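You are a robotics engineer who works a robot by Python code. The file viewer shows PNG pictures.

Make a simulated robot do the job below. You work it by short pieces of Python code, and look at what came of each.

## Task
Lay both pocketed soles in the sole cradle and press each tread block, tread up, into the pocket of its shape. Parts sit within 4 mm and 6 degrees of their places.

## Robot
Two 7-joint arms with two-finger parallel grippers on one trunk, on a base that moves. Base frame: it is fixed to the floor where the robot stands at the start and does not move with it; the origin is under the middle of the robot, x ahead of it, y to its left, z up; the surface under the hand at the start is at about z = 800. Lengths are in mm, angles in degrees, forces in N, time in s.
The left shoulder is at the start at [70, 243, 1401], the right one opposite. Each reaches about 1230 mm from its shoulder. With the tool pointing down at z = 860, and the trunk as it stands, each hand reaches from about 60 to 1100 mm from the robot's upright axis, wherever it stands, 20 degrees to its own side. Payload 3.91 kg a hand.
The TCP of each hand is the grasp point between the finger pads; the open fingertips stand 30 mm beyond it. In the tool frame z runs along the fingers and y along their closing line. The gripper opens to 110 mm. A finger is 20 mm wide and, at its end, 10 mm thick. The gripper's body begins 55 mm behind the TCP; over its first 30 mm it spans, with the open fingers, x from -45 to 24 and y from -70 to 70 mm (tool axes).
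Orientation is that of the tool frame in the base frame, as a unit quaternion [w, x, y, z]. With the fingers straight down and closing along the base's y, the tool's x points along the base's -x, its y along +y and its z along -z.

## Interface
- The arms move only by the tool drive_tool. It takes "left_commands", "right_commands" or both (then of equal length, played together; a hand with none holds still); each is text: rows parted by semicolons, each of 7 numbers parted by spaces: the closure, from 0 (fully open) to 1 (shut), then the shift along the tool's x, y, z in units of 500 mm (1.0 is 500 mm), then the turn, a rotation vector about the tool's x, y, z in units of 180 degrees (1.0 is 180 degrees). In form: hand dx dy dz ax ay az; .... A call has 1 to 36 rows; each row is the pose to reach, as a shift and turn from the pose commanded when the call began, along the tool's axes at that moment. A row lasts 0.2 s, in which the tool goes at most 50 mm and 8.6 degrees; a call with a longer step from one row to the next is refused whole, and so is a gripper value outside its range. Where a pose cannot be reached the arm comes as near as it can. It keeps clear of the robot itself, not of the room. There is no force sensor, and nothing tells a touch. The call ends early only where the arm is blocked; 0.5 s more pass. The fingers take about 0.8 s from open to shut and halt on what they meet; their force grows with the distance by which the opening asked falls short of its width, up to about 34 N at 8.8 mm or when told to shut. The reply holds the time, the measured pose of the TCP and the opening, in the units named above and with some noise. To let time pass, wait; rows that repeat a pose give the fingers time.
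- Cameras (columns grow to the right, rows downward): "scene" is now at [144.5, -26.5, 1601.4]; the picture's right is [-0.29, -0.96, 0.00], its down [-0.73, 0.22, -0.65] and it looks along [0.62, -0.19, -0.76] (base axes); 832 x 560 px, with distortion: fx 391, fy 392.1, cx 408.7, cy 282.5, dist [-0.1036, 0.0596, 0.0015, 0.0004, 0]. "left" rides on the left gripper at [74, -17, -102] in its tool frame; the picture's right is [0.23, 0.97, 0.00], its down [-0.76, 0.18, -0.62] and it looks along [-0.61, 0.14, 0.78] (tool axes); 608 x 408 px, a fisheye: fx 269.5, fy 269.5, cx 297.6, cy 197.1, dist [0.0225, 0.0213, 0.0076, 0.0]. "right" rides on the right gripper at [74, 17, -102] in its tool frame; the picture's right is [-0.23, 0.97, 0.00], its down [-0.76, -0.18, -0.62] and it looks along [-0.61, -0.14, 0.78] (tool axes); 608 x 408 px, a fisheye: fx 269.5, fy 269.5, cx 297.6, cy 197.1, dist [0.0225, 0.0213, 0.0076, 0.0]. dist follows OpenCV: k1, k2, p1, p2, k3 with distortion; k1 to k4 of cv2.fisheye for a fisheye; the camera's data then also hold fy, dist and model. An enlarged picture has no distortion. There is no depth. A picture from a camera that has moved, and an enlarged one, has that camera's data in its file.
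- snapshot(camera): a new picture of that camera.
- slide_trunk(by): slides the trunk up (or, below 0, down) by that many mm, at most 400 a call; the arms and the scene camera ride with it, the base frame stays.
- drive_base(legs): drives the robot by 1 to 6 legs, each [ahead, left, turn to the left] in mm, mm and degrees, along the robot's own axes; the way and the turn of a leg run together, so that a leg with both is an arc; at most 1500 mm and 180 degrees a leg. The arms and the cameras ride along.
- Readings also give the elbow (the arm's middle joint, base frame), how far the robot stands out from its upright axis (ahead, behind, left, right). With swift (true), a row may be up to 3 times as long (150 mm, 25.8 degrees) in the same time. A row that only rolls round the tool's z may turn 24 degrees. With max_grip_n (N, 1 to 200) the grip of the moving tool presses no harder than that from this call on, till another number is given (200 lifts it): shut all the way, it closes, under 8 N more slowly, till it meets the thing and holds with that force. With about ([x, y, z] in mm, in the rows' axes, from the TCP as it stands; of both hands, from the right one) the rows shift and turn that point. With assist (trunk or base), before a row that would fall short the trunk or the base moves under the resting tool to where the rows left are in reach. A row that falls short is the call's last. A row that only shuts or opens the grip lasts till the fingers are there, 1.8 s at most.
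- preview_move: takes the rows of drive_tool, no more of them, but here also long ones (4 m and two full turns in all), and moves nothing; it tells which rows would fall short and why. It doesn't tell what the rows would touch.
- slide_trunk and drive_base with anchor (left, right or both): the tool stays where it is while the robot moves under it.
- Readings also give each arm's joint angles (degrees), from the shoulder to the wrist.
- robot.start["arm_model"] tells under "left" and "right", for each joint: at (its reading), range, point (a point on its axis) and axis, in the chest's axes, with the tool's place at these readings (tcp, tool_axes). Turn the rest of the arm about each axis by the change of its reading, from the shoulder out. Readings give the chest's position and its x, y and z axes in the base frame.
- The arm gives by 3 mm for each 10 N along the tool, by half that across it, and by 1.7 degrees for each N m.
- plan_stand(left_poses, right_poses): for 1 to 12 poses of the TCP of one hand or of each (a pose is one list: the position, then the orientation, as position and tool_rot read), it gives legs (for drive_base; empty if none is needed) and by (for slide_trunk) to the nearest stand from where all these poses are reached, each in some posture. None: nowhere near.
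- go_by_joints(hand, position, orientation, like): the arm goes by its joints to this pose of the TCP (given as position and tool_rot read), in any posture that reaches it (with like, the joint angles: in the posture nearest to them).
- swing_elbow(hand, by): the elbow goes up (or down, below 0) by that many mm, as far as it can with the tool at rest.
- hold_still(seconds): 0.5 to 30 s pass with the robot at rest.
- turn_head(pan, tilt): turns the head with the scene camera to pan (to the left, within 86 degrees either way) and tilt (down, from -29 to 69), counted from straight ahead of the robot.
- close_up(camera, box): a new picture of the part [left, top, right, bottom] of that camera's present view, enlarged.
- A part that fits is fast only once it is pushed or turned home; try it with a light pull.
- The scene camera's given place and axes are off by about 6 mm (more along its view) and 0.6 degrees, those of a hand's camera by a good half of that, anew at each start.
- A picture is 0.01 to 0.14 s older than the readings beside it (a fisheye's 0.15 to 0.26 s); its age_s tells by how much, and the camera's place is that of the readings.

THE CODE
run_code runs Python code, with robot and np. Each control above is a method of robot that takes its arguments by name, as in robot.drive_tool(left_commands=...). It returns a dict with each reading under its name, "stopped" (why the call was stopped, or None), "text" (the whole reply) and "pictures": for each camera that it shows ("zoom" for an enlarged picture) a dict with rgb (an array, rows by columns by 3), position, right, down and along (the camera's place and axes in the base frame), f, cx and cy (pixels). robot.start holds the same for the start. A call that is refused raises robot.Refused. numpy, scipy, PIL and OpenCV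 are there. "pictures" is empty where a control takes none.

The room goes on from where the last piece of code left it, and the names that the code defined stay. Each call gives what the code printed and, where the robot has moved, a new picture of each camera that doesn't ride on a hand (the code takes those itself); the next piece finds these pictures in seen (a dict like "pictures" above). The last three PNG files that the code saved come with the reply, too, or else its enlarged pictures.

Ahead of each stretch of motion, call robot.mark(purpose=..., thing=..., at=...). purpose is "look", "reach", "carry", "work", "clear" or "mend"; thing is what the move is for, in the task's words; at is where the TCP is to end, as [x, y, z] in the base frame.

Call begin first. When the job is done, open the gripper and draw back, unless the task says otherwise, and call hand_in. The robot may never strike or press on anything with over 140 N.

Request:
begin()

```text
The code runs in /workdir/runs/start0.
t: 0.0
left_position: [889.7, 55.6, 1055.6]
left_tool_rot: [-0.001, 0.0, 1.0, 0.001]
left_opening: 110.2
left_joint angles: [75.2, 25.7, -82.7, 80.9, 76.3, -88.3, 54.6]
left_elbow: [559.8, 445.0, 1276.8]
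right_position: [563.2, -480.3, 1042.2]
right_tool_rot: [0.0, 0.001, 1.0, 0.001]
right_opening: 109.8
right_joint angles: [-41.5, 145.5, -10.1, 123.4, 110.0, -18.5, 37.3]
right_elbow: [388.5, -557.4, 1706.3]
trunk travel left (down, up): [-846.0, 94.0]
robot x, y, heading: [2.8, 2.2, 0.2]
stands out: [947.0, 270.0, 529.0, 647.0]
chest position: [12.8, -3.2, 1400.7]
chest axes: [[0.9999, 0.0, -0.0101], [0.0, 1.0, 0.0019], [0.0101, -0.0019, 0.9999]]
head pan, tilt: [-16.7, 49.1]
at 0 s; pictures: scene
```

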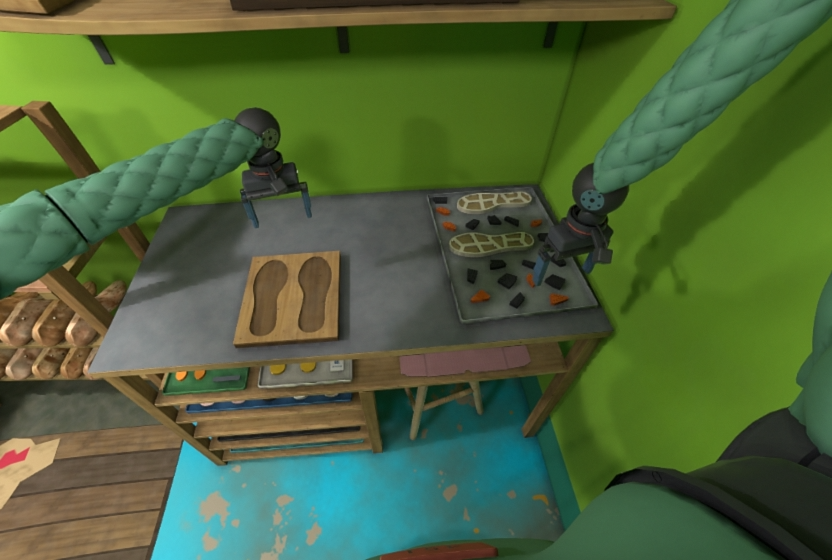

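```python
print(robot.start.keys())
print(robot.start['text'])
from PIL import Image
def save(p,name):
    Image.fromarray(p['rgb']).save(name)
r=robot.close_up(camera='scene',box=[410,175,620,335]); z1=r['pictures']['zoom']; print({k:v for k,v in z1.items() if k!='rgb'}, z1['rgb'].shape); save(z1,'tray.png')
r=robot.close_up(camera='scene',box=[215,235,365,360]); z2=r['pictures']['zoom']; print({k:v for k,v in z2.items() if k!='rgb'}); save(z2,'cradle.png')
r=robot.snapshot(camera='right'); print(r['text']); p=r['pictures']['right']; print({k:v for k,v in p.items() if k!='rgb'}); save(p,'right.png')
```

```text
dict_keys(['stopped', 'text', 't', 'left_position', 'left_tool_rot', 'left_opening', 'left_joint angles', 'left_elbow', 'right_position', 'right_tool_rot', 'right_opening', 'right_joint angles', 'right_elbow', 'trunk travel left (down, up)', 'robot x, y, heading', 'stands out', 'chest position', 'chest axes', 'head pan, tilt', 'pictures', 'arm_model'])
t: 0.0
left_position: [889.7, 55.6, 1055.6]
left_tool_rot: [-0.001, 0.0, 1.0, 0.001]
left_opening: 110.2
left_joint angles: [75.2, 25.7, -82.7, 80.9, 76.3, -88.3, 54.6]
left_elbow: [559.8, 445.0, 1276.8]
right_position: [563.2, -480.3, 1042.2]
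right_tool_rot: [0.0, 0.001, 1.0, 0.001]
right_opening: 109.8
right_joint angles: [-41.5, 145.5, -10.1, 123.4, 110.0, -18.5, 37.3]
right_elbow: [388.5, -557.4, 1706.3]
trunk travel left (down, up): [-846.0, 94.0]
robot x, y, heading: [2.8, 2.2, 0.2]
stands out: [947.0, 270.0, 529.0, 647.0]
chest position: [12.8, -3.2, 1400.7]
chest axes: [[0.9999, 0.0, -0.0101], [0.0, 1.0, 0.0019], [0.0101, -0.0019, 0.9999]]
head pan, tilt: [-16.7, 49.1]
{'position': array([ 144.5,  -26.5, 1601.4]), 'right': array([-0.2868, -0.958 ,  0.0011]), 'down': array([-0.7304,  0.218 , -0.6473]), 'along': array([ 0.6199, -0.1864, -0.7622]), 'f': 1338.0, 'cx': 40.5, 'cy': 379.7, 'age_s': 0.103} (563, 832, 3)
{'position': array([ 144.5,  -26.5, 1601.4]), 'right': array([-0.2868, -0.958 ,  0.0011]), 'down': array([-0.7304,  0.218 , -0.6473]), 'along': array([ 0.6199, -0.1864, -0.7622]), 'f': 1722.6, 'cx': 950.2, 'cy': 214.6, 'age_s': 0.103}
taken
{'position': array([ 490.2, -463.7, 1143.9]), 'right': array([0.2272, 0.9739, 0.003 ]), 'down': array([ 0.7629, -0.1799,  0.6209]), 'along': array([ 0.6052, -0.1388, -0.7839]), 'f': 269.5, 'cx': 297.6, 'cy': 197.1, 'fy': 269.5, 'dist': array([0.0225, 0.0213, 0.0076, 0.    ]), 'model': 'fisheye', 'age_s': 0.184}
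at 0 s; pictures: tray.png, cradle.png, right.png
```

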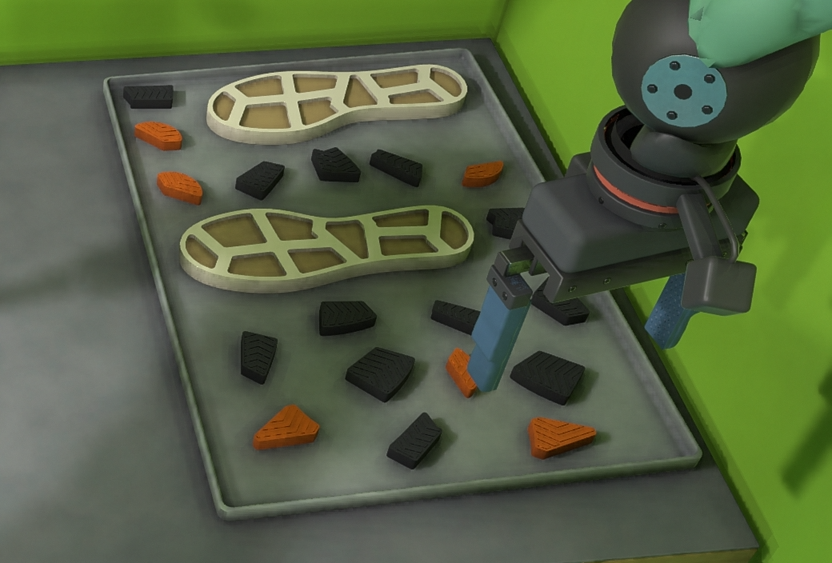

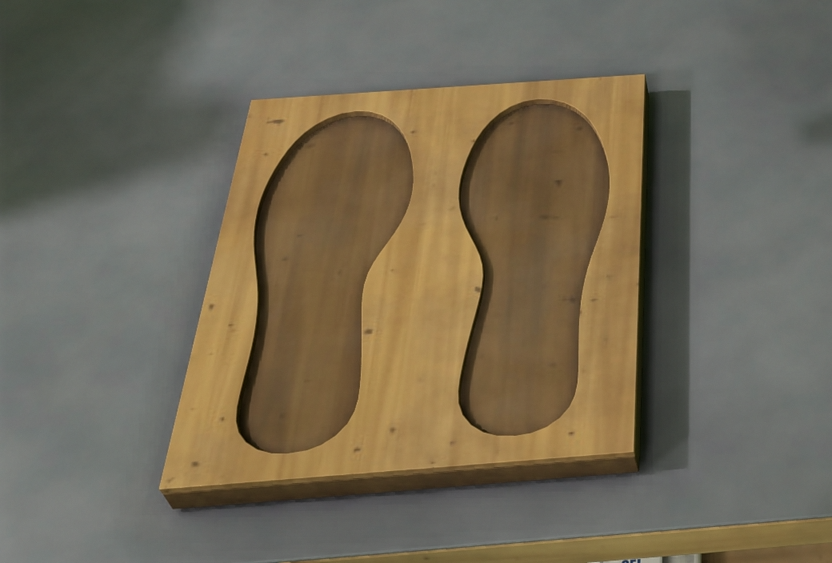

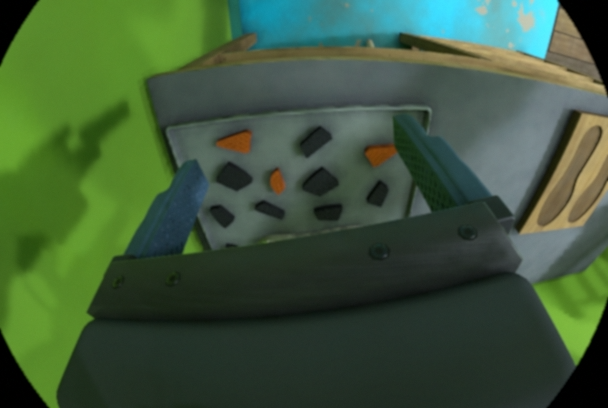

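```python
import cv2, pickle
from scipy.spatial.transform import Rotation as Rot
def camR(p): return np.array([p['right'],p['down'],p['along']])
def proj(p,P):
    P=np.asarray(P,float); sh=P.shape[:-1]
    X=(P.reshape(-1,3)-p['position'])@camR(p).T
    x=X[:,0]/X[:,2]; y=X[:,1]/X[:,2]
    fy=p.get('fy',p['f'])
    if p.get('model')=='fisheye':
        r=np.hypot(X[:,0],X[:,1]); th=np.arctan2(r,X[:,2]); k=p['dist']
        td=th*(1+k[0]*th**2+k[1]*th**4+k[2]*th**6+k[3]*th**8)
        x=X[:,0]/np.maximum(r,1e-9)*td; y=X[:,1]/np.maximum(r,1e-9)*td
    elif 'dist' in p:
        k1,k2,p1,p2,k3=p['dist']; r2=x*x+y*y; s=1+k1*r2+k2*r2*r2+k3*r2**3
        x,y=x*s+2*p1*x*y+p2*(r2+2*x*x), y*s+p1*(r2+2*y*y)+2*p2*x*y
    return np.stack([x*p['f']+p['cx'],y*fy+p['cy']],-1).reshape(sh+(2,))
def ray(p,uv):
    uv=np.asarray(uv,float).reshape(-1,2)
    K=np.array([[p['f'],0,p['cx']],[0,p.get('fy',p['f']),p['cy']],[0,0,1.]])
    if p.get('model')=='fisheye':
        xy=(uv-[p['cx'],p['cy']])/[p['f'],p.get('fy',p['f'])]; td=np.linalg.norm(xy,axis=1); th=td.copy(); k=p['dist']
        for _ in range(20): th=td/(1+k[0]*th**2+k[1]*th**4+k[2]*th**6+k[3]*th**8)
        d=np.c_[xy/np.maximum(td,1e-9)[:,None]*np.sin(th)[:,None],np.cos(th)]
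    elif 'dist' in p:
        xy=cv2.undistortPoints(uv.reshape(-1,1,2),K,np.array(p['dist'],float)).reshape(-1,2); d=np.c_[xy,np.ones(len(xy))]
    else:
        d=np.c_[(uv-[p['cx'],p['cy']])/p['f'],np.ones(len(uv))]
    d=d@camR(p); return d/np.linalg.norm(d,axis=1)[:,None]
def onz(p,uv,z):
    d=ray(p,uv); t=(z-p['position'][2])/d[:,2]; return p['position']+d*t[:,None]
def ortho(p,x0,x1,y0,y1,z,s=3.):
    # rows: x from x1 down to x0 ; cols: y from y1 to y0
    xs=x1-np.arange(int((x1-x0)*s))/s; ys=y1-np.arange(int((y1-y0)*s))/s
    X,Y=np.meshgrid(xs,ys,indexing='ij'); uv=proj(p,np.stack([X,Y,np.full_like(X,z)],-1)).astype(np.float32)
    return cv2.remap(p['rgb'],uv[...,0],uv[...,1],cv2.INTER_CUBIC)
def zoom(cam,box): return robot.close_up(camera=cam,box=[float(b) for b in box])['pictures']['zoom']
S0=robot.start['pictures']['scene']; print({k:v for k,v in S0.items() if k!='rgb'})
print(onz(z1,[[105,78],[465,50],[700,455],[222,515]],815))
print(onz(z2,[[252,100],[645,75],[637,455],[160,490]],825))
print(onz(z2,[[637,472],[174,509]],800))
za=zoom('scene',[425,180,565,272]); zb=zoom('scene',[445,240,600,330]); save(za,'a.png'); save(zb,'b.png')
print(za['f'],zb['f'])
Image.fromarray(ortho(z1,450,1050,-660,-240,815,2)).save('o.png')
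print(robot.start['arm_model'])
```

```text
{'position': array([ 144.5,  -26.5, 1601.4]), 'right': array([-0.2868, -0.958 ,  0.0011]), 'down': array([-0.7304,  0.218 , -0.6473]), 'along': array([ 0.6199, -0.1864, -0.7622]), 'f': 391.0, 'cx': 408.7, 'cy': 282.5, 'fy': 392.1, 'dist': array([-0.1036,  0.0596,  0.0015,  0.0004,  0.    ]), 'model': 'radial', 'age_s': 0.103}
[[1128.17863371 -386.0617899   815.        ]
 [1069.99418488 -736.79807352  815.        ]
 [ 575.52544504 -663.36508673  815.        ]
 [ 626.44462153 -306.18871808  815.        ]]
[[991.19841088 175.68741101 825.        ]
 [942.73716333 -64.04831713 825.        ]
 [663.57812859  -9.92455069 825.        ]
 [713.39652069 231.56582109 825.        ]]
[[669.58459566  -7.51118929 800.        ]
 [717.38865588 232.76234094 800.        ]]
2268.6 2039.9
{'left': {'at': [75.2, 25.66, -82.72, 80.87, 76.34, -88.28, 54.57], 'range': [[-66.0, 170.0], [-23.0, 147.0], [-147.0, 147.0], [2.0, 144.0], [-164.0, 164.0], [-115.0, 115.0], [-172.0, 172.0]], 'point': [[55.8, 158.6, 1.0], [55.8, 245.2, 0.9], [197.5, 315.4, -35.2], [544.9, 446.0, -118.6], [667.0, 337.1, -129.5], [864.1, 60.7, -135.1], [865.2, 60.6, -190.1]], 'axis': [[0.0, -1.0, 0.0019], [0.2456, 0.0019, 0.9694], [-0.8738, -0.4326, 0.2222], [-0.1905, -0.116, -0.9748], [-0.5805, 0.8141, 0.0165], [-0.8142, -0.5804, -0.0141], [-0.0193, 0.0028, 0.9998]], 'slides': [False, False, False, False, False, False, False], 'tcp': [867.8, 60.2, -325.1], 'tool_axes': [[-0.9998, -0.0008, -0.0193], [-0.0008, 1.0, -0.0028], [0.0193, -0.0028, -0.9998]]}, 'right': {'at': [-41.47, 145.46, -10.07, 123.43, 109.99, -18.48, 37.26], 'range': [[-66.0, 170.0], [-23.0, 147.0], [-147.0, 147.0], [2.0, 144.0], [-164.0, 164.0], [-115.0, 115.0], [-172.0, 172.0]], 'point': [[55.8, -153.1, 1.6], [55.8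, -239.8, 1.8], [143.3, -331.6, 103.0], [372.6, -551.1, 312.5], [446.3, -541.2, 166.3], [538.0, -476.7, -154.1], [539.0, -476.7, -209.1]], 'axis': [[0.0, -1.0, 0.0019], [-0.756, 0.0013, 0.6546], [0.5392, -0.5658, 0.6238], [0.4976, 0.8116, 0.3059], [0.2699, 0.1903, -0.9439], [0.6045, -0.7965, 0.0123], [0.0185, -0.0014, -0.9998]], 'slides': [False, False, False, False, False, False, False], 'tcp': [541.5, -476.9, -344.1], 'tool_axes': [[-0.9998, 0.0011, -0.0185], [0.0011, 1.0, -0.0014], [0.0185, -0.0014, -0.9998]]}}
at 0 s; pictures: a.png, b.png, o.png
```

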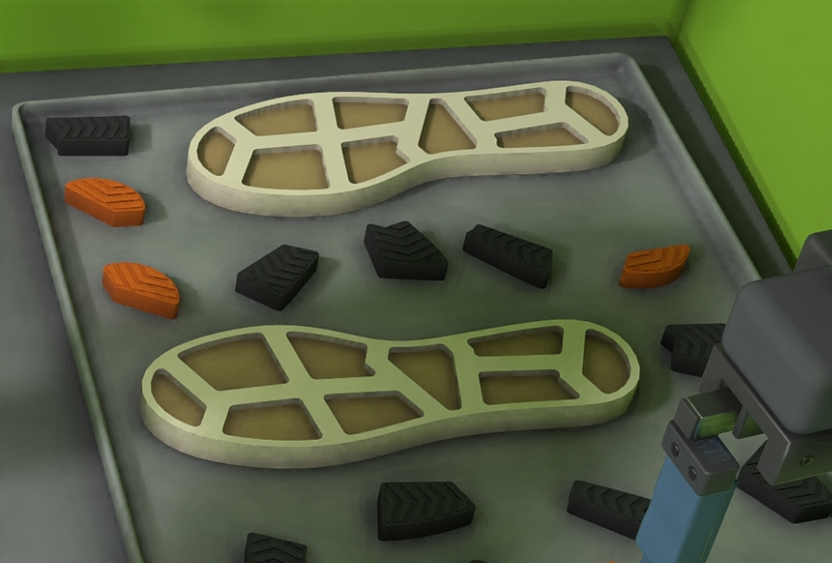

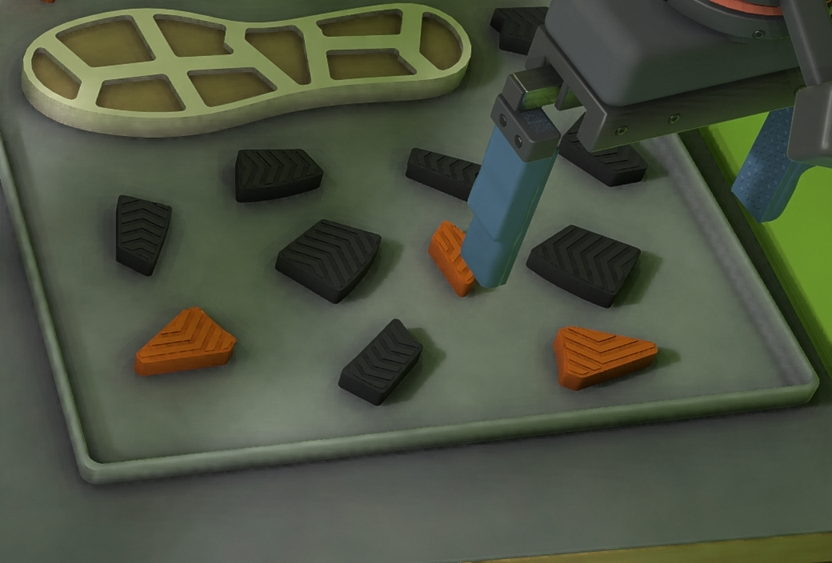

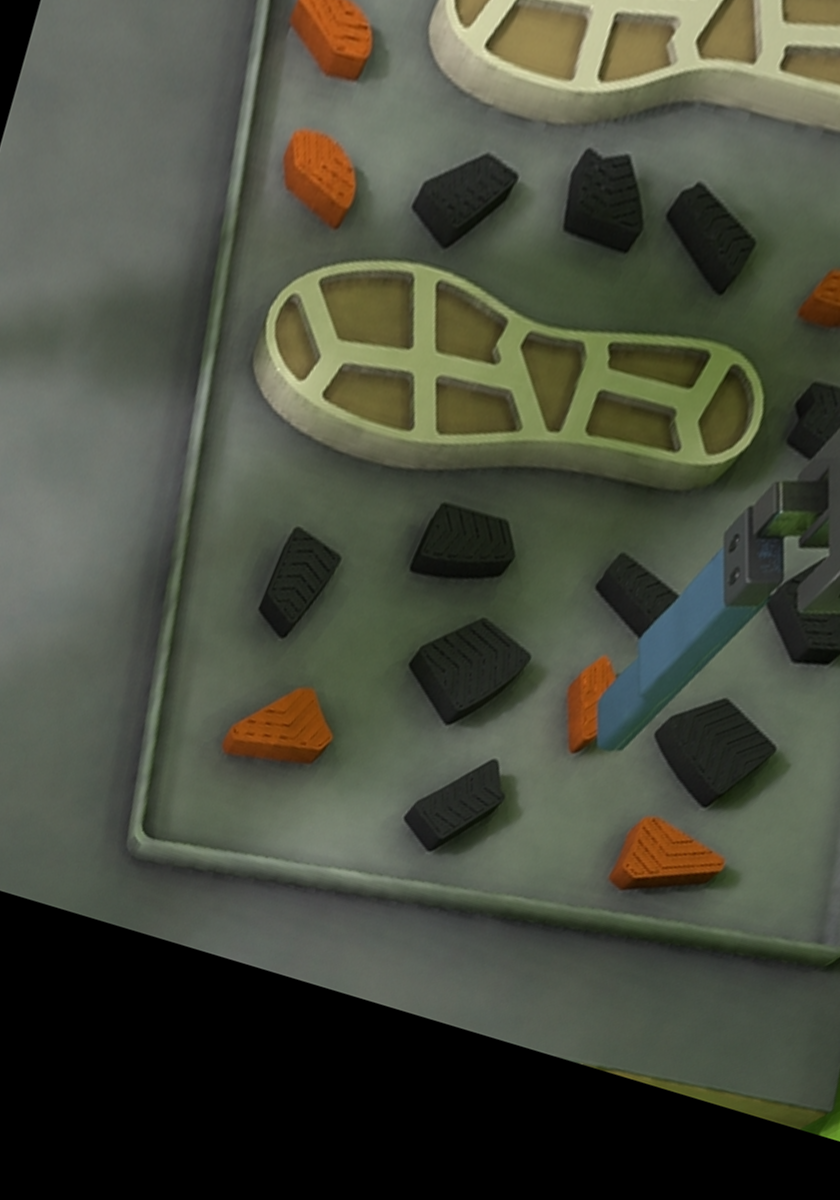

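```python
pl=robot.snapshot(camera='left')['pictures']['left']; save(pl,'l.png'); print({k:v for k,v in pl.items() if k!='rgb'})
zr=zoom('right',[190,110,420,250]); save(zr,'zr.png'); print({k:v for k,v in zr.items() if k!='rgb'}, zr['rgb'].shape)
zl=zoom('left',[180,30,440,230]); save(zl,'zl.png'); print({k:v for k,v in zl.items() if k!='rgb'})
```

```text
{'position': array([ 815.8,   38.8, 1158. ]), 'right': array([-0.2268,  0.974 ,  0.0016]), 'down': array([0.7624, 0.1766, 0.6225]), 'along': array([ 0.6061,  0.1424, -0.7825]), 'f': 269.5, 'cx': 297.6, 'cy': 197.1, 'fy': 269.5, 'dist': array([0.0225, 0.0213, 0.0076, 0.    ]), 'model': 'fisheye', 'age_s': 0.217}
{'position': array([ 490.2, -463.7, 1143.9]), 'right': array([0.2272, 0.9739, 0.003 ]), 'down': array([ 0.7629, -0.1799,  0.6209]), 'along': array([ 0.6052, -0.1388, -0.7839]), 'f': 649.0, 'cx': 282.0, 'cy': 351.0, 'age_s': 0.184} (608, 608, 3)
{'position': array([ 815.8,   38.8, 1158. ]), 'right': array([-0.2268,  0.974 ,  0.0016]), 'down': array([0.7624, 0.1766, 0.6225]), 'along': array([ 0.6061,  0.1424, -0.7825]), 'f': 510.9, 'cx': 270.1, 'cy': 467.9, 'age_s': 0.217}
at 0 s; pictures: l.png, zr.png, zl.png
```

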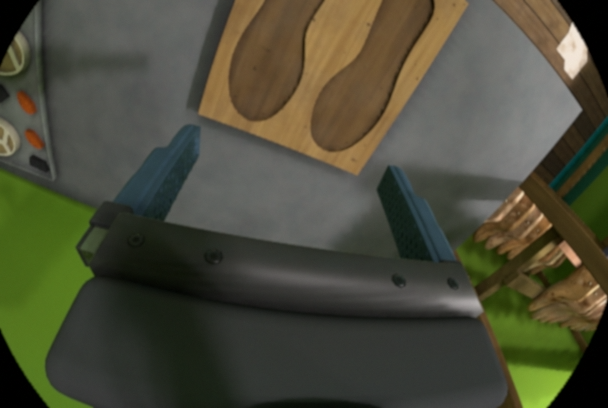

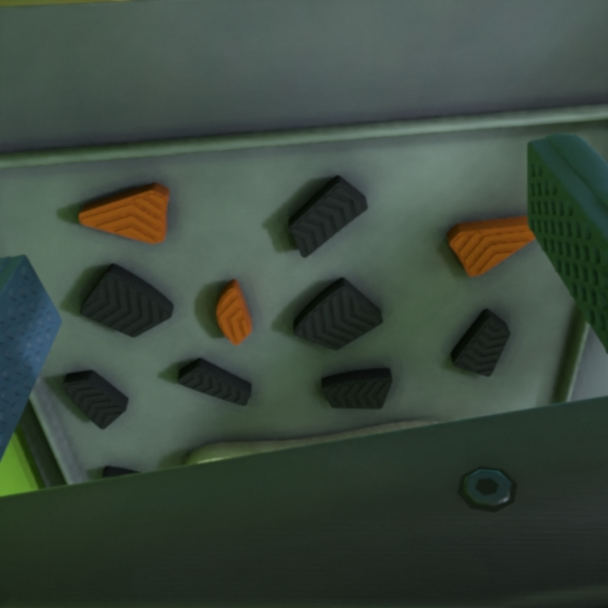

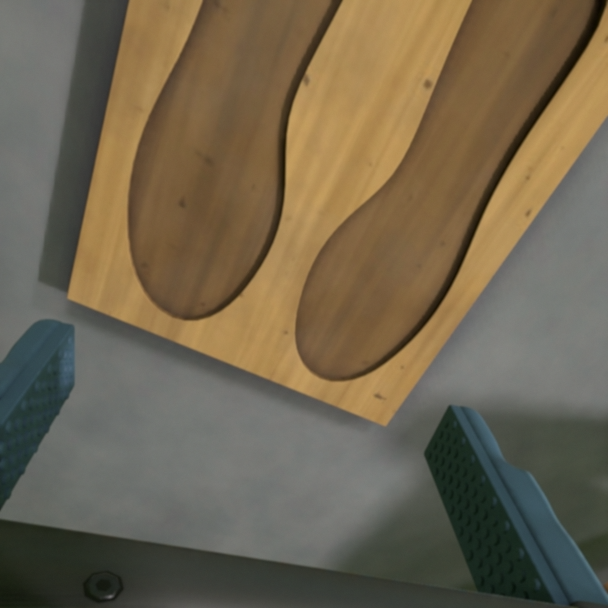

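```python
np.set_printoptions(precision=2,suppress=True,linewidth=160)
def tri(obs):
    A=np.zeros((3,3)); b=np.zeros(3); L=[]
    for p,uv in obs:
        d=ray(p,uv)[0]; M=np.eye(3)-np.outer(d,d); A+=M; b+=M@p['position']; L.append((M,p['position']))
    X=np.linalg.solve(A,b); return X,np.array([np.linalg.norm(M@(X-c)) for M,c in L])
print(tri([(z2,[645,75]),(zl,[68,298])])); print(tri([(z2,[252,100]),(zl,[387,425])]))
print('knot',tri([(z2,[368,331]),(zl,[427,84])]), tri([(z2,[478,289]),(zl,[306,80])]),'floor',tri([(z2,[558,183]),(zl,[182,203])]))
print(tri([(zb,[657,347]),(zr,[80,217])]), tri([(zb,[565,327]),(zr,[162,242])]), tri([(zb,[192,308]),(zr,[472,275])]))
def qdown(yaw):
    # tool pointing down, rotated by yaw about base z from the default
    R=Rot.from_euler('z',yaw,degrees=True)*Rot.from_quat([0,1,0,0]); q=R.as_quat(); return [q[3],q[0],q[1],q[2]]
for poses in [[[1090,-410,835],[1030,-580,835],[640,-600,835],[950,150,850],[740,160,850],[860,-700,835]]]:
    print(robot.plan_stand(right_poses=[p+qdown(0) for p in poses])['text'])
```

```text
(array([975.88, -68.39, 795.4 ]), array([3.41, 3.41]))
(array([1026.74,  187.13,  795.28]), array([3.87, 3.87]))
knot (array([805.39, 125.22, 803.41]), array([1.16, 1.16])) (array([819.02,  60.33, 801.99]), array([0.24, 0.24])) floor (array([898.06,   1.74, 792.38]), array([1.7, 1.7]))
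(array([ 637.42, -623.98,  784.08]), array([1.53, 1.53])) (array([ 656.51, -577.18,  797.05]), array([3.36, 3.36])) (array([ 715.64, -398.24,  806.57]), array([3.42, 3.42]))
legs: [[300.0, 0.0, 0.0]]
by: 0.0
at 0 s; pictures: scene
```

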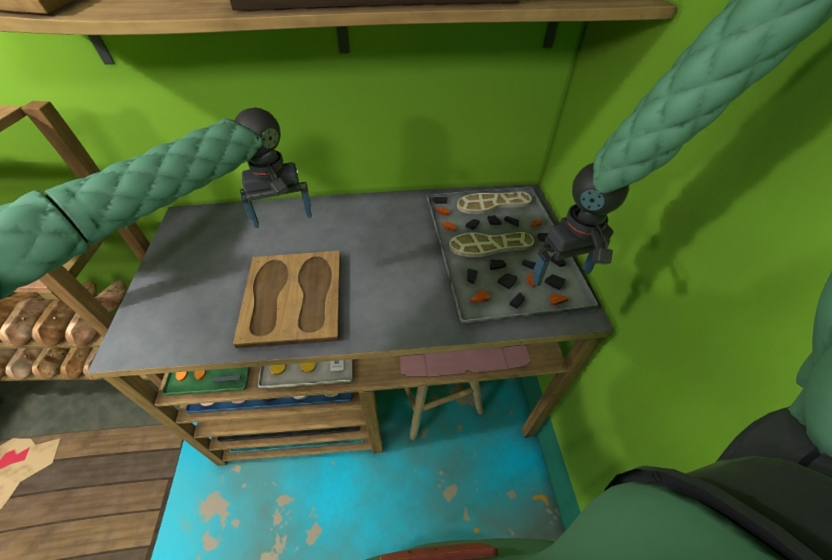

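```python
print('table',onz(S0,[[88,373],[612,333],[537,185],[168,207]],790))
print('floor',onz(S0,[[566,520],[538,435],[526,436],[380,450],[222,463],[414,438],[480,413]],0))
for z in (1300,1400,1450): print('shelf',z,onz(S0,[[675,8],[0,22],[400,15]],z))
print('backwall check', onz(S0,[[537,185],[168,207]],790))
zc=zoom('scene',[480,0,832,240]); save(zc,'c.png')
zd=zoom('scene',[400,300,832,560]); save(zd,'d.png')
```

```text
table [[ 754.49  581.84  790.  ]
 [ 499.83 -667.01  790.  ]
 [1106.77 -788.12  790.  ]
 [1360.99  462.46  790.  ]]
floor [[ 200.86 -642.64    0.  ]
 [ 510.12 -692.32    0.  ]
 [ 521.55 -642.88    0.  ]
 [ 642.22  -57.48    0.  ]
 [ 763.68  558.77    0.  ]
 [ 649.47 -201.74    0.  ]
 [ 668.74 -500.11    0.  ]]
shelf 1300 [[ 1147.95 -1111.23  1300.  ]
 [ 1464.17   609.85  1300.  ]
 [ 1287.94  -344.82  1300.  ]]
shelf 1400 [[ 815.02 -751.33 1400.  ]
 [1026.33  398.72 1400.  ]
 [ 908.56 -239.2  1400.  ]]
shelf 1450 [[ 648.56 -571.38 1450.  ]
 [ 807.4   293.15 1450.  ]
 [ 718.87 -186.4  1450.  ]]
backwall check [[1106.77 -788.12  790.  ]
 [1360.99  462.46  790.  ]]
at 0 s; pictures: c.png, d.png
```

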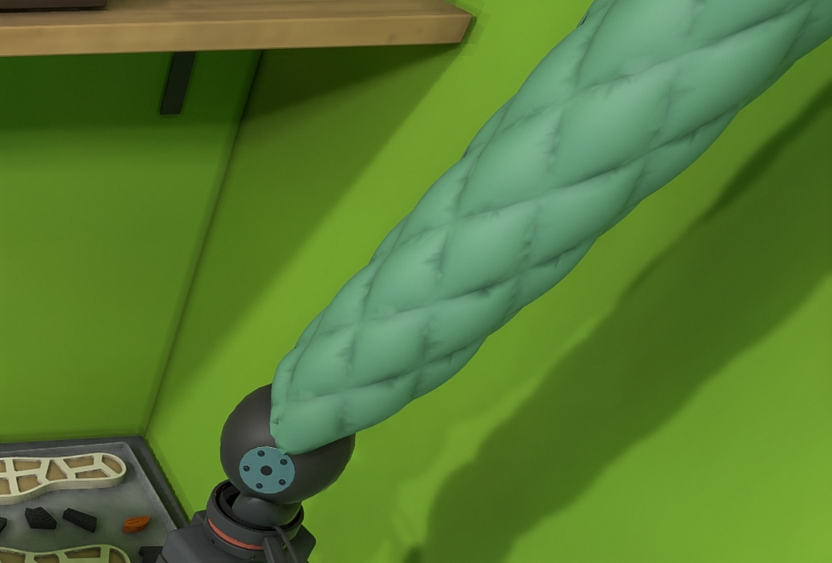

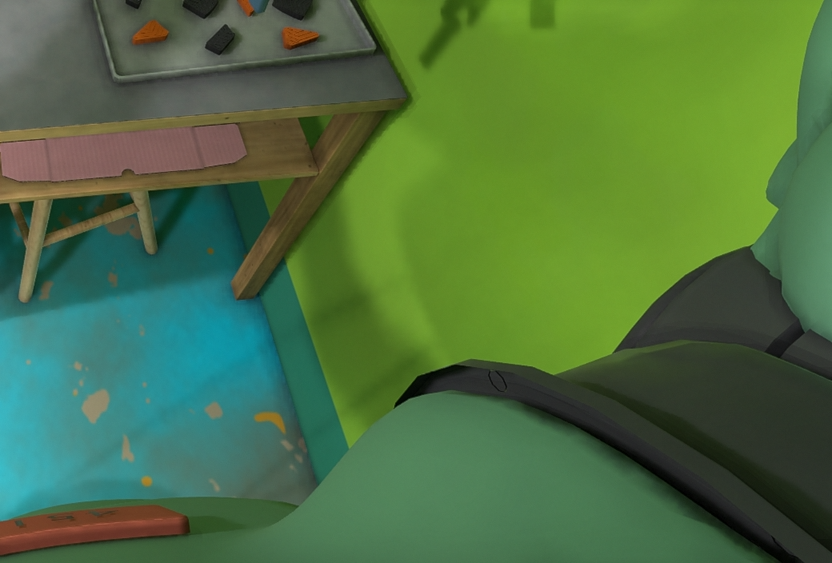

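```python
A0=np.radians(-11.5); Rr=np.array([[np.cos(A0),-np.sin(A0),0],[np.sin(A0),np.cos(A0),0],[0,0,1]])
def room(P): return np.asarray(P)@Rr
def base(P): return np.asarray(P,float)@Rr.T
# keep sharp pictures of the first stand
first={'tray':z1,'cradle':z2,'a':za,'b':zb,'zr':zr,'zl':zl}
first['cr6']=zoom('scene',[218,245,356,352])
first['far']=zoom('scene',[425,165,563,258])
robot.mark(purpose='look',thing='room beside the sole cradle')
r=robot.turn_head(pan=40,tilt=42); print(r['text'])
S1=r['pictures']['scene']
```

```text
t: 1.7
left_position: [889.4, 55.6, 1055.3]
left_tool_rot: [-0.001, 0.0, 1.0, 0.001]
left_opening: 110.2
left_joint angles: [75.2, 25.7, -82.7, 80.9, 76.3, -88.3, 54.6]
left_elbow: [559.8, 445.0, 1276.8]
right_position: [563.0, -480.0, 1042.7]
right_tool_rot: [-0.001, 0.001, 1.0, 0.002]
right_opening: 109.8
right_joint angles: [-41.4, 145.2, -10.0, 123.4, 110.1, -18.8, 37.1]
right_elbow: [387.7, -553.2, 1707.6]
trunk travel left (down, up): [-846.0, 94.0]
robot x, y, heading: [2.8, 2.2, 0.2]
stands out: [947.0, 270.0, 529.0, 649.0]
chest position: [12.8, -3.2, 1400.7]
chest axes: [[0.9999, 0.0, -0.0102], [0.0, 1.0, 0.0019], [0.0102, -0.0019, 0.9999]]
head pan, tilt: [40.0, 41.9]
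Traceback (most recent call last):
  File "code6", line 10, in <module>
    S1=r['pictures']['scene']
       ~~~~~~~~~~~~~^^^^^^^^^
KeyError: 'scene'
at 2 s; pictures: scene, 014_zoom.png, 015_zoom.png
```

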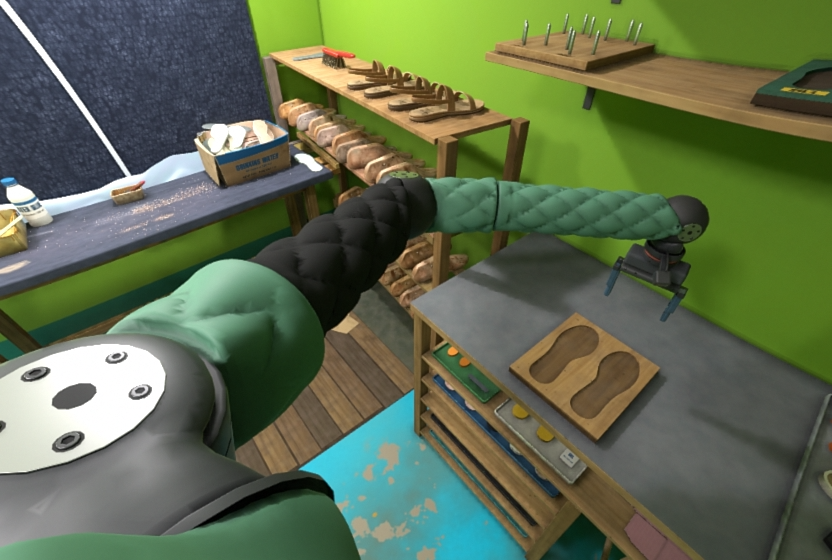

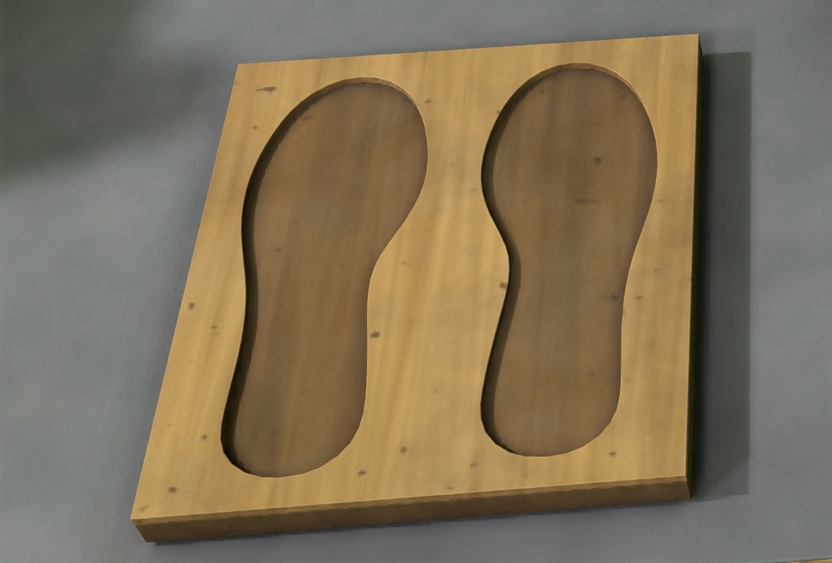

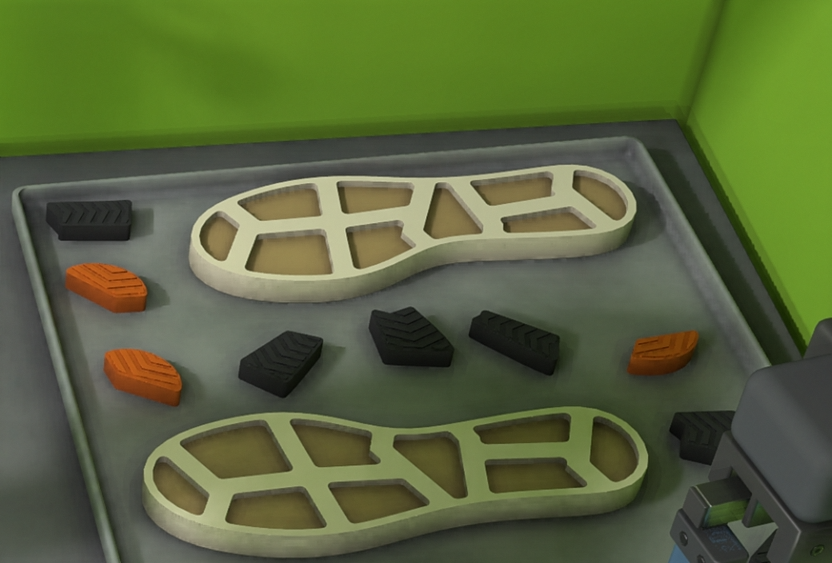

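```python
S1=seen['scene']
print('rack',room(tri([(S0,[35,103]),(S1,[520,120])])[0]), room(onz(S1,[[447,140],[520,120]],1200)), 'bench',room(onz(S1,[[0,300],[330,175]],800)))
AM=robot.start['arm_model']
def fk(hand,q):
    m=AM[hand]; R=np.eye(3); t=np.zeros(3); pts=[]
    for i in range(7):
        p=np.array(m['point'][i]); a=np.array(m['axis'][i]); a=a/np.linalg.norm(a)
        pts.append(R@p+t)
        Ri=Rot.from_rotvec(a*np.radians(q[i]-m['at'][i])).as_matrix()
        t=R@(p-Ri@p)+t; R=R@Ri
    return R@np.array(m['tcp'])+t, R@np.array(m['tool_axes']).T, np.array(pts)
from scipy.optimize import least_squares
def Rdown(yaw): return (Rot.from_euler('z',yaw,degrees=True)*Rot.from_quat([0,1,0,0])).as_matrix()
def chest_at(x,y,h,z=1400.7):
    Rz=Rot.from_euler('z',h,degrees=True).as_matrix()
    return np.array([x,y,z])+Rz@[10,-5,0], Rz@Rot.from_euler('y',1.1,degrees=True).as_matrix()
def ik(hand,chest,P,R,q0,ez=None):
    c,Rc=chest; lo,hi=np.array(AM[hand]['range']).T
    def f(q):
        p,Rt,pts=fk(hand,q)
        e=[*(Rc@p+c-P),*(200*Rot.from_matrix(Rc@Rt@R.T).as_rotvec())]
        if ez is not None: e.append(0.05*((Rc@pts[3]+c)[2]-ez))
        return np.r_[e,0.002*(q-q0)]
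    s=least_squares(f,np.clip(q0,lo+1,hi-1),bounds=(lo,hi))
    p,Rt,pts=fk(hand,s.x); return s.x,np.linalg.norm(Rc@p+c-P),Rc@pts[3]+c
st=base([255,265,0]); print('stand',st)
ch=chest_at(st[0],st[1],0)
pts={'farblk':onz(first['far'],[90,212],800)[0],'farsole':onz(first['far'],[440,210],805)[0],'nearsole':onz(first['far'],[420,465],805)[0],'orR':onz(first['far'],[665,345],800)[0],'hid':onz(z1,[560,305],800)[0],'nearR':onz(z1,[560,432],800)[0],'nearL':onz(z1,[287,422],800)[0],'crFL':onz(z2,[350,130],810)[0],'crNL':onz(z2,[295,430],810)[0],'crFR':onz(z2,[540,120],810)[0],'crNR':onz(z2,[520,410],810)[0]}
for q0 in ([60,40,80,80,-80,-80,0],[60,40,-80,80,80,80,0],[60,40,80,80,100,80,0],[20,90,40,90,100,50,0]):
  print(q0)
  for k,P in pts.items():
    q,e,el=ik('right',ch,P+[0,0,30],Rdown(0),np.array(q0,float),1280); print(k,room(P).round(),q.round(),round(e,1),room(el).round())
```

```text
rack [1081.43  770.02 1213.29] [[ 830.78  812.23 1200.  ]
 [1108.23  789.96 1200.  ]] bench [[-362.06 1519.77  800.  ]
 [ 843.42 1567.75  800.  ]]
stand [302.71 208.84   0.  ]
[60, 40, 80, 80, -80, -80, 0]
farblk [1177. -196.  800.] [ 80.  -1. 120.  63. -93. -58. -64.] 0.0 [ 890.  122. 1280.]
farsole [1155. -389.  805.] [  79.   17.  126.   51. -102.  -58.  -68.] 0.0 [ 889.  -50. 1280.]
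nearsole [ 955. -330.  805.] [ 80.   2. 121.  90. -77. -60. -98.] 0.0 [ 893.   97. 1280.]
orR [1038. -482.  800.] [ 79.  21. 125.  62. -94. -58. -85.] 0.0 [ 882.  -84. 1280.]
hid [ 867. -494.  800.] [  79.   19.  124.   84.  -81.  -59. -109.] 0.0 [ 886.  -66. 1280.]
nearR [ 737. -448.  800.] [  79.   17.  127.  101.  -71.  -60. -127.] 0.0 [ 889.  -48. 1280.]
nearL [ 766. -243.  800.] [  80.   -6.  129.  116.  -60.  -61. -121.] 0.0 [ 880.  169. 1280.]
crFL [919. 311. 810.] [ 91. -23. 147.  83. -99. -65. -55.] 115.1 [ 826.  328. 1376.]
crNL [695. 311. 810.] [  87.  -23.  147.  114.  -72.  -81. -100.] 189.4 [ 823.  327. 1339.]
crFR [917. 193. 810.] [ 96. -23. 147.  99. -88. -53. -74.] 66.6 [ 826.  328. 1416.]
crNR [697. 190. 810.] [  90.  -23.  147.  124.  -64.  -72. -110.] 115.3 [ 825.  328. 1361.]
[60, 40, -80, 80, 80, 80, 0]
farblk [1177. -196.  800.] [  71.   55. -104.   63.   93.  -58.    9.] 0.0 [ 765. -311. 1280.]
farsole [1155. -389.  805.] [  68.   60. -102.   51.  102.  -58.  -12.] 0.0 [ 726. -351. 1280.]
nearsole [ 955. -330.  805.] [ 22.  78. -53.  90.  77. -60.  11.] 0.0 [ 544. -460. 1280.]
orR [1038. -482.  800.] [ 49.  73. -80.  62.  94. -58. -14.] 0.0 [ 614. -430. 1280.]
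hid [ 867. -494.  800.] [-32.  77.   3.  84.  81. -59.  -8.] 0.0 [ 439. -485. 1280.]
nearR [ 737. -448.  800.] [ 110.  108. -147.  101.   74.  -54.    1.] 0.2 [ 342. -497. 1323.]
nearL [ 766. -243.  800.] [-41.  76.   3. 116.  60. -61.  28.] 0.0 [ 415. -488. 1280.]
crFL [919. 311. 810.] [  78.   32. -115.  101.   71.  -61.   77.] 0.0 [ 872. -120. 1280.]
crNL [695. 311. 810.] [  85.   29. -147.  123.  164.   29.  -16.] 20.7 [ 885. -106. 1324.]
crFR [917. 193. 810.] [  75.   44. -113.  107.   67.  -62.   70.] 0.0 [ 823. -231. 1280.]
crNR [697. 190. 810.] [  79.   46. -147.  130.  164.   44.  -38.] 28.9 [ 811. -256. 1296.]
[60, 40, 80, 80, 100, 80, 0]
farblk [1177. -196.  800.] [ 80.  -1. 120.  63.  87.  58. 116.] 0.0 [ 890.  122. 1280.]
farsole [1155. -389.  805.] [ 79.  17. 126.  51.  78.  58. 112.] 0.0 [ 889.  -50. 1280.]
nearsole [ 955. -330.  805.] [ 80.   2. 121.  90. 103.  60.  82.] 0.0 [ 893.   97. 1280.]
orR [1038. -482.  800.] [ 79.  21. 125.  62.  86.  58.  95.] 0.0 [ 882.  -84. 1280.]
hid [ 867. -494.  800.] [ 79.  19. 124.  84.  99.  59.  71.] 0.0 [ 886.  -66. 1280.]
nearR [ 737. -448.  800.] [ 79.  17. 127. 101. 109.  60.  53.] 0.0 [ 889.  -48. 1280.]
nearL [ 766. -243.  800.] [ 80.  -6. 129. 116. 120.  61.  59.] 0.0 [ 880.  169. 1280.]
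crFL [919. 311. 810.] [ 91. -23. 147.  83.  81.  65. 125.] 115.1 [ 826.  328. 1376.]
crNL [695. 311. 810.] [ 87. -23. 147. 114. 108.  81.  80.] 189.4 [ 823.  327. 1339.]
crFR [917. 193. 810.] [ 96. -23. 147.  99.  92.  53. 106.] 66.6 [ 826.  328. 1416.]
crNR [697. 190. 810.] [ 90. -23. 147. 124. 116.  72.  70.] 115.3 [ 825.  328. 1361.]
[20, 90, 40, 90, 100, 50, 0]
farblk [1177. -196.  800.] [ 80.  -1. 120.  63.  87.  58. 116.] 0.0 [ 890.  122. 1280.]
farsole [1155. -389.  805.] [ 79.  17. 126.  51.  78.  58. 112.] 0.0 [ 889.  -50. 1280.]
nearsole [ 955. -330.  805.] [ 80.   2. 121.  90. 103.  60.  82.] 0.0 [ 893.   97. 1280.]
orR [1038. -482.  800.] [ 79.  21. 125.  62.  86.  58.  95.] 0.0 [ 882.  -84. 1280.]
hid [ 867. -494.  800.] [ 79.  19. 124.  84.  99.  59.  71.] 0.0 [ 886.  -66. 1280.]
nearR [ 737. -448.  800.] [ 79.  17. 127. 101. 109.  60.  53.] 0.0 [ 889.  -48. 1280.]
nearL [ 766. -243.  800.] [ 80.  -6. 129. 116. 120.  61.  59.] 0.0 [ 880.  169. 1280.]
crFL [919. 311. 810.] [  78.   32. -115.  101. -109.   61. -103.] 0.0 [ 872. -120. 1280.]
crNL [695. 311. 810.] [  79.   27. -127.  123. -125.   62.  -72.] 0.0 [ 883.  -80. 1280.]
crFR [917. 193. 810.] [  75.   44. -113.  107. -113.   62. -110.] 0.0 [ 823. -231. 1280.]
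crNR [697. 190. 810.] [  77.   43. -128.  129. -132.   63.  -80.] 0.0 [ 827. -224. 1280.]
at 2 s; pictures: none, as the robot has not moved
```

```python
def q2R(q): return Rot.from_quat([q[1],q[2],q[3],q[0]]).as_matrix()
def R2q(R):
    q=Rot.from_matrix(R).as_quat(); return [float(q[3]),float(q[0]),float(q[1]),float(q[2])]
last=r; LOG=[]
cmd={h:[np.array(r[h+'_position']),q2R(r[h+'_tool_rot']),0.0] for h in ('left','right')}
def sync(h,rr=None):
    rr=rr or last; cmd[h][0]=np.array(rr[h+'_position']); cmd[h][1]=q2R(rr[h+'_tool_rot'])
def rows_text(h,poses):
    P0,R0,_=cmd[h]; out=[]
    for P,R,c in poses:
        d=R0.T@(P-P0)/500; a=Rot.from_matrix(R0.T@R).as_rotvec()/np.pi
        out.append(' '.join('%.5f'%x for x in [np.clip(c,0,1),*d,*a]))
    return '; '.join(out)
def play(h,poses,**kw):
    global last
    for i in range(0,len(poses),36):
        ch_=poses[i:i+36]
        rr=robot.drive_tool(**{h+'_commands':rows_text(h,ch_)},**kw); last=rr
        cmd[h]=[np.array(ch_[-1][0]),np.array(ch_[-1][1]),ch_[-1][2]]
        LOG.append((h,cmd[h][0].copy(),cmd[h][1].copy(),{k:v for k,v in rr.items() if k not in('pictures',)}))
        if rr['stopped']: print('STOPPED',rr['stopped'],rr['text']); raise RuntimeError('stopped')
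    return rr
def sstep(s,a,b):
    t=np.clip((s-a)/(b-a),0,1); return t*t*(3-2*t)
def timepar(P,Rs,C,vmax=46,wmax=8.2,acc=16,vlim=None):
    # dense samples -> rows, smooth start and end
    ds=np.linalg.norm(np.diff(P,axis=0),axis=1); dw=np.degrees((Rs[:-1].inv()*Rs[1:]).magnitude())
    L=np.maximum(np.maximum(ds,dw*vmax/wmax),1e-6); S=np.r_[0,np.cumsum(L)]
    v=np.minimum(vmax,np.minimum(np.sqrt(2*acc*S+9),np.sqrt(2*acc*0.7*(S[-1]-S)+4)))
    if vlim is not None: v=np.minimum(v,vlim)
    T=np.r_[0,np.cumsum(L/(0.5*(v[1:]+v[:-1])))]; n=max(1,int(np.ceil(T[-1])))
    idx=np.interp(np.arange(1,n+1)*T[-1]/n,T,np.arange(len(T)))
    out=[]
    for x in idx:
        i=min(int(x),len(T)-2); f=x-i
        out.append((P[i]*(1-f)+P[i+1]*f,(Rs[i]*Rot.from_rotvec((Rs[i].inv()*Rs[i+1]).as_rotvec()*f)).as_matrix(),C[i]*(1-f)+C[i+1]*f))
    return out
def line(h,P1,R1=None,c1=None,**kw):
    P0,R0,c0=cmd[h]; R1=R0 if R1 is None else R1; c1=c0 if c1 is None else c1
    s=np.linspace(0,1,300); rv=Rot.from_matrix(R1@R0.T).as_rotvec()
    return timepar(P0+(np.array(P1)-P0)*s[:,None],Rot.from_rotvec(rv*s[:,None])*Rot.from_matrix(R0),c0+(c1-c0)*s,**kw)
def state(h='right'):
    R=q2R(last[h+'_tool_rot']); e=Rot.from_matrix(R@Rdown(0).T).as_euler('xyz',degrees=True)
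    print(h,'t',last['t'],'P',last[h+'_position'],'err',np.array(last[h+'_position'])-cmd[h][0],'rpy',e,'rerr',np.degrees(Rot.from_matrix(R@cmd[h][1].T).as_rotvec()),'open',last[h+'_opening'],'q',last[h+'_joint angles'],'elb',room(last[h+'_elbow']).round())
st=base([260,305,0]); print(st)
PL=base([660,590,1020])-st
RL=(Rot.from_euler('z',-74,degrees=True)*Rot.from_euler('y',-48,degrees=True)).as_matrix()@Rdown(0)
ps=line('left',PL,RL); print(len(ps),RL)
pv=robot.preview_move(left_commands=rows_text('left',ps)); print(pv['text'])
print(ik('left',chest_at(0,0,0),PL,RL,np.array(last['left_joint angles']),1200))
```

```text
[315.59 247.04   0.  ]
14 [[-0.18  0.96  0.2 ]
 [ 0.64  0.28 -0.71]
 [-0.74  0.   -0.67]]
every row is in reach
(array([  7.97,  70.19, -38.56, 138.74,  72.41, -40.99, -24.77]), np.float64(0.00027434261101200776), array([ 121.12,  740.78, 1200.04]))
at 2 s; pictures: scene
```

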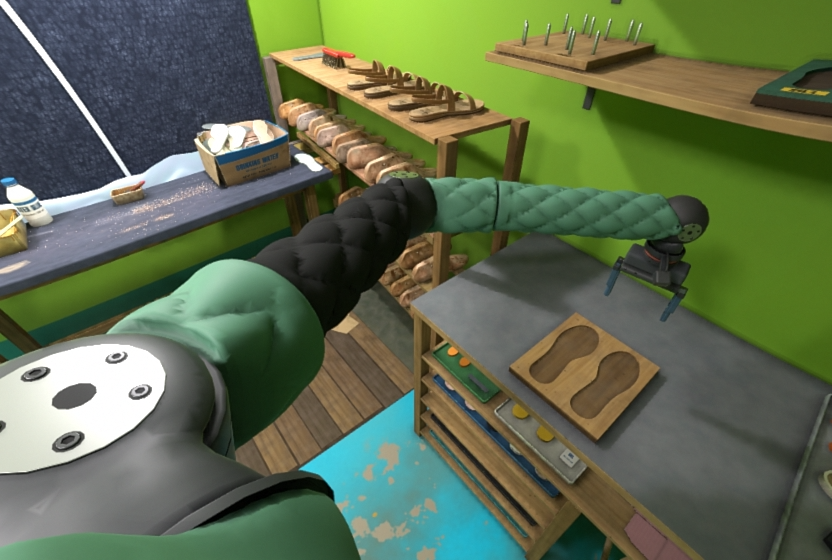

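```python
PL=base([685,600,1010])-st
robot.mark(purpose='clear',thing='left hand away from the sole cradle',at=[float(x) for x in PL])
play('left',line('left',PL,RL)); state('left')
robot.mark(purpose='reach',thing='pocketed soles and sole cradle',at=[879,-233,1042])
last=robot.drive_base(legs=[[315,247,0]]); print(last['text'])
last=robot.turn_head(pan=-33,tilt=55); print(last['text'])
sync('left'); sync('right')
```

```text
left t 5.6 P [473.0, 206.0, 1012.3] err [-2.28  1.65  2.3 ] rpy [ -0.42 -48.08 -73.7 ] rerr [-0.15  0.25 -0.01] open 110.2 q [54.2, 76.3, -90.2, 137.1, 71.5, -26.1, -18.0] elb [  48.  787. 1304.]
t: 9.1
left_position: [787.0, 451.7, 1012.5]
left_tool_rot: [0.324, 0.549, 0.73, -0.246]
left_opening: 110.2
left_joint angles: [54.2, 76.3, -90.2, 137.1, 71.4, -26.1, -18.0]
left_elbow: [521.4, 1005.0, 1302.0]
right_position: [875.8, -233.1, 1044.0]
right_tool_rot: [0.0, 0.002, 1.0, 0.002]
right_opening: 109.8
right_joint angles: [-41.8, 144.9, -9.5, 122.9, 110.4, -19.2, 36.6]
right_elbow: [704.5, -311.7, 1703.0]
trunk travel left (down, up): [-846.0, 94.0]
robot x, y, heading: [317.8, 246.6, -0.2]
stands out: [631.0, 270.0, 840.0, 649.0]
chest position: [324.7, 247.4, 1401.0]
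chest axes: [[1.0, -0.0019, -0.0059], [0.0019, 1.0, 0.0002], [0.0059, -0.0002, 1.0]]
head pan, tilt: [40.0, 41.9]
t: 10.9
left_position: [789.3, 451.5, 1012.3]
left_tool_rot: [0.323, 0.549, 0.731, -0.246]
left_opening: 110.2
left_joint angles: [54.2, 76.2, -90.2, 137.0, 71.5, -26.2, -18.0]
left_elbow: [521.4, 1005.0, 1302.0]
right_position: [876.5, -232.3, 1043.0]
right_tool_rot: [-0.001, 0.002, 1.0, 0.001]
right_opening: 109.8
right_joint angles: [-41.8, 144.9, -9.5, 122.9, 110.5, -19.3, 36.6]
right_elbow: [704.5, -311.7, 1703.0]
trunk travel left (down, up): [-846.0, 94.0]
robot x, y, heading: [317.6, 246.4, -0.2]
stands out: [632.0, 270.0, 840.0, 648.0]
chest position: [324.2, 248.3, 1400.9]
chest axes: [[1.0, -0.002, -0.0068], [0.002, 1.0, -0.0006], [0.0068, 0.0005, 1.0]]
head pan, tilt: [-33.0, 54.9]
at 11 s; pictures: scene
```

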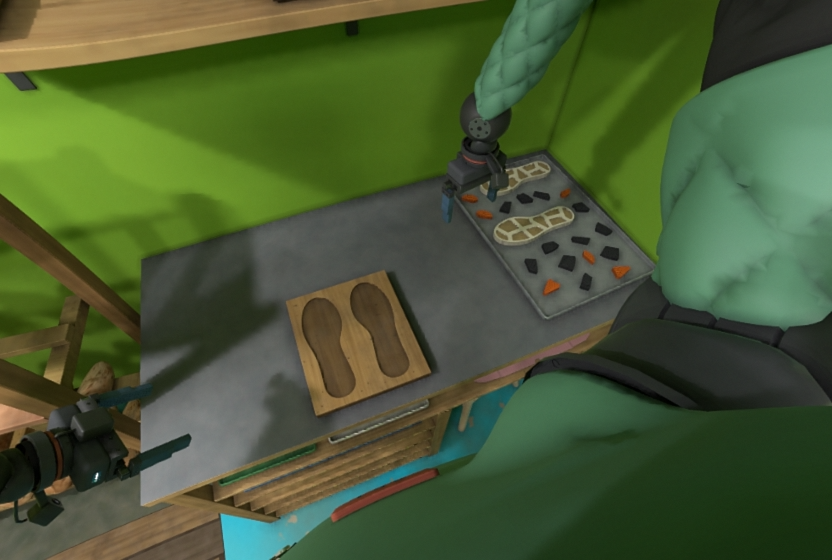

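```python
S2=seen['scene']; print({k:v for k,v in S2.items() if k!='rgb'})
second={}
second['cr']=zoom('scene',[255,265,465,420])
second['t1']=zoom('scene',[455,150,595,250]); second['t2']=zoom('scene',[505,205,645,305])
pl=robot.snapshot(camera='left')['pictures']['left']; pr=robot.snapshot(camera='right')['pictures']['right']
Image.fromarray(np.hstack([pl['rgb'],pr['rgb']])).save('h.png')
save(second['t1'],'a.png'); save(second['t2'],'b.png')
```

```text
{'position': array([ 439.3,  206.8, 1594.5]), 'right': array([-0.55, -0.84,  0.  ]), 'down': array([-0.69,  0.45, -0.57]), 'along': array([ 0.48, -0.31, -0.82]), 'f': 391.0, 'cx': 408.7, 'cy': 282.5, 'fy': 392.1, 'dist': array([-0.1 ,  0.06,  0.  ,  0.  ,  0.  ]), 'model': 'radial', 'age_s': 0.108}
at 11 s; pictures: h.png, a.png, b.png
```

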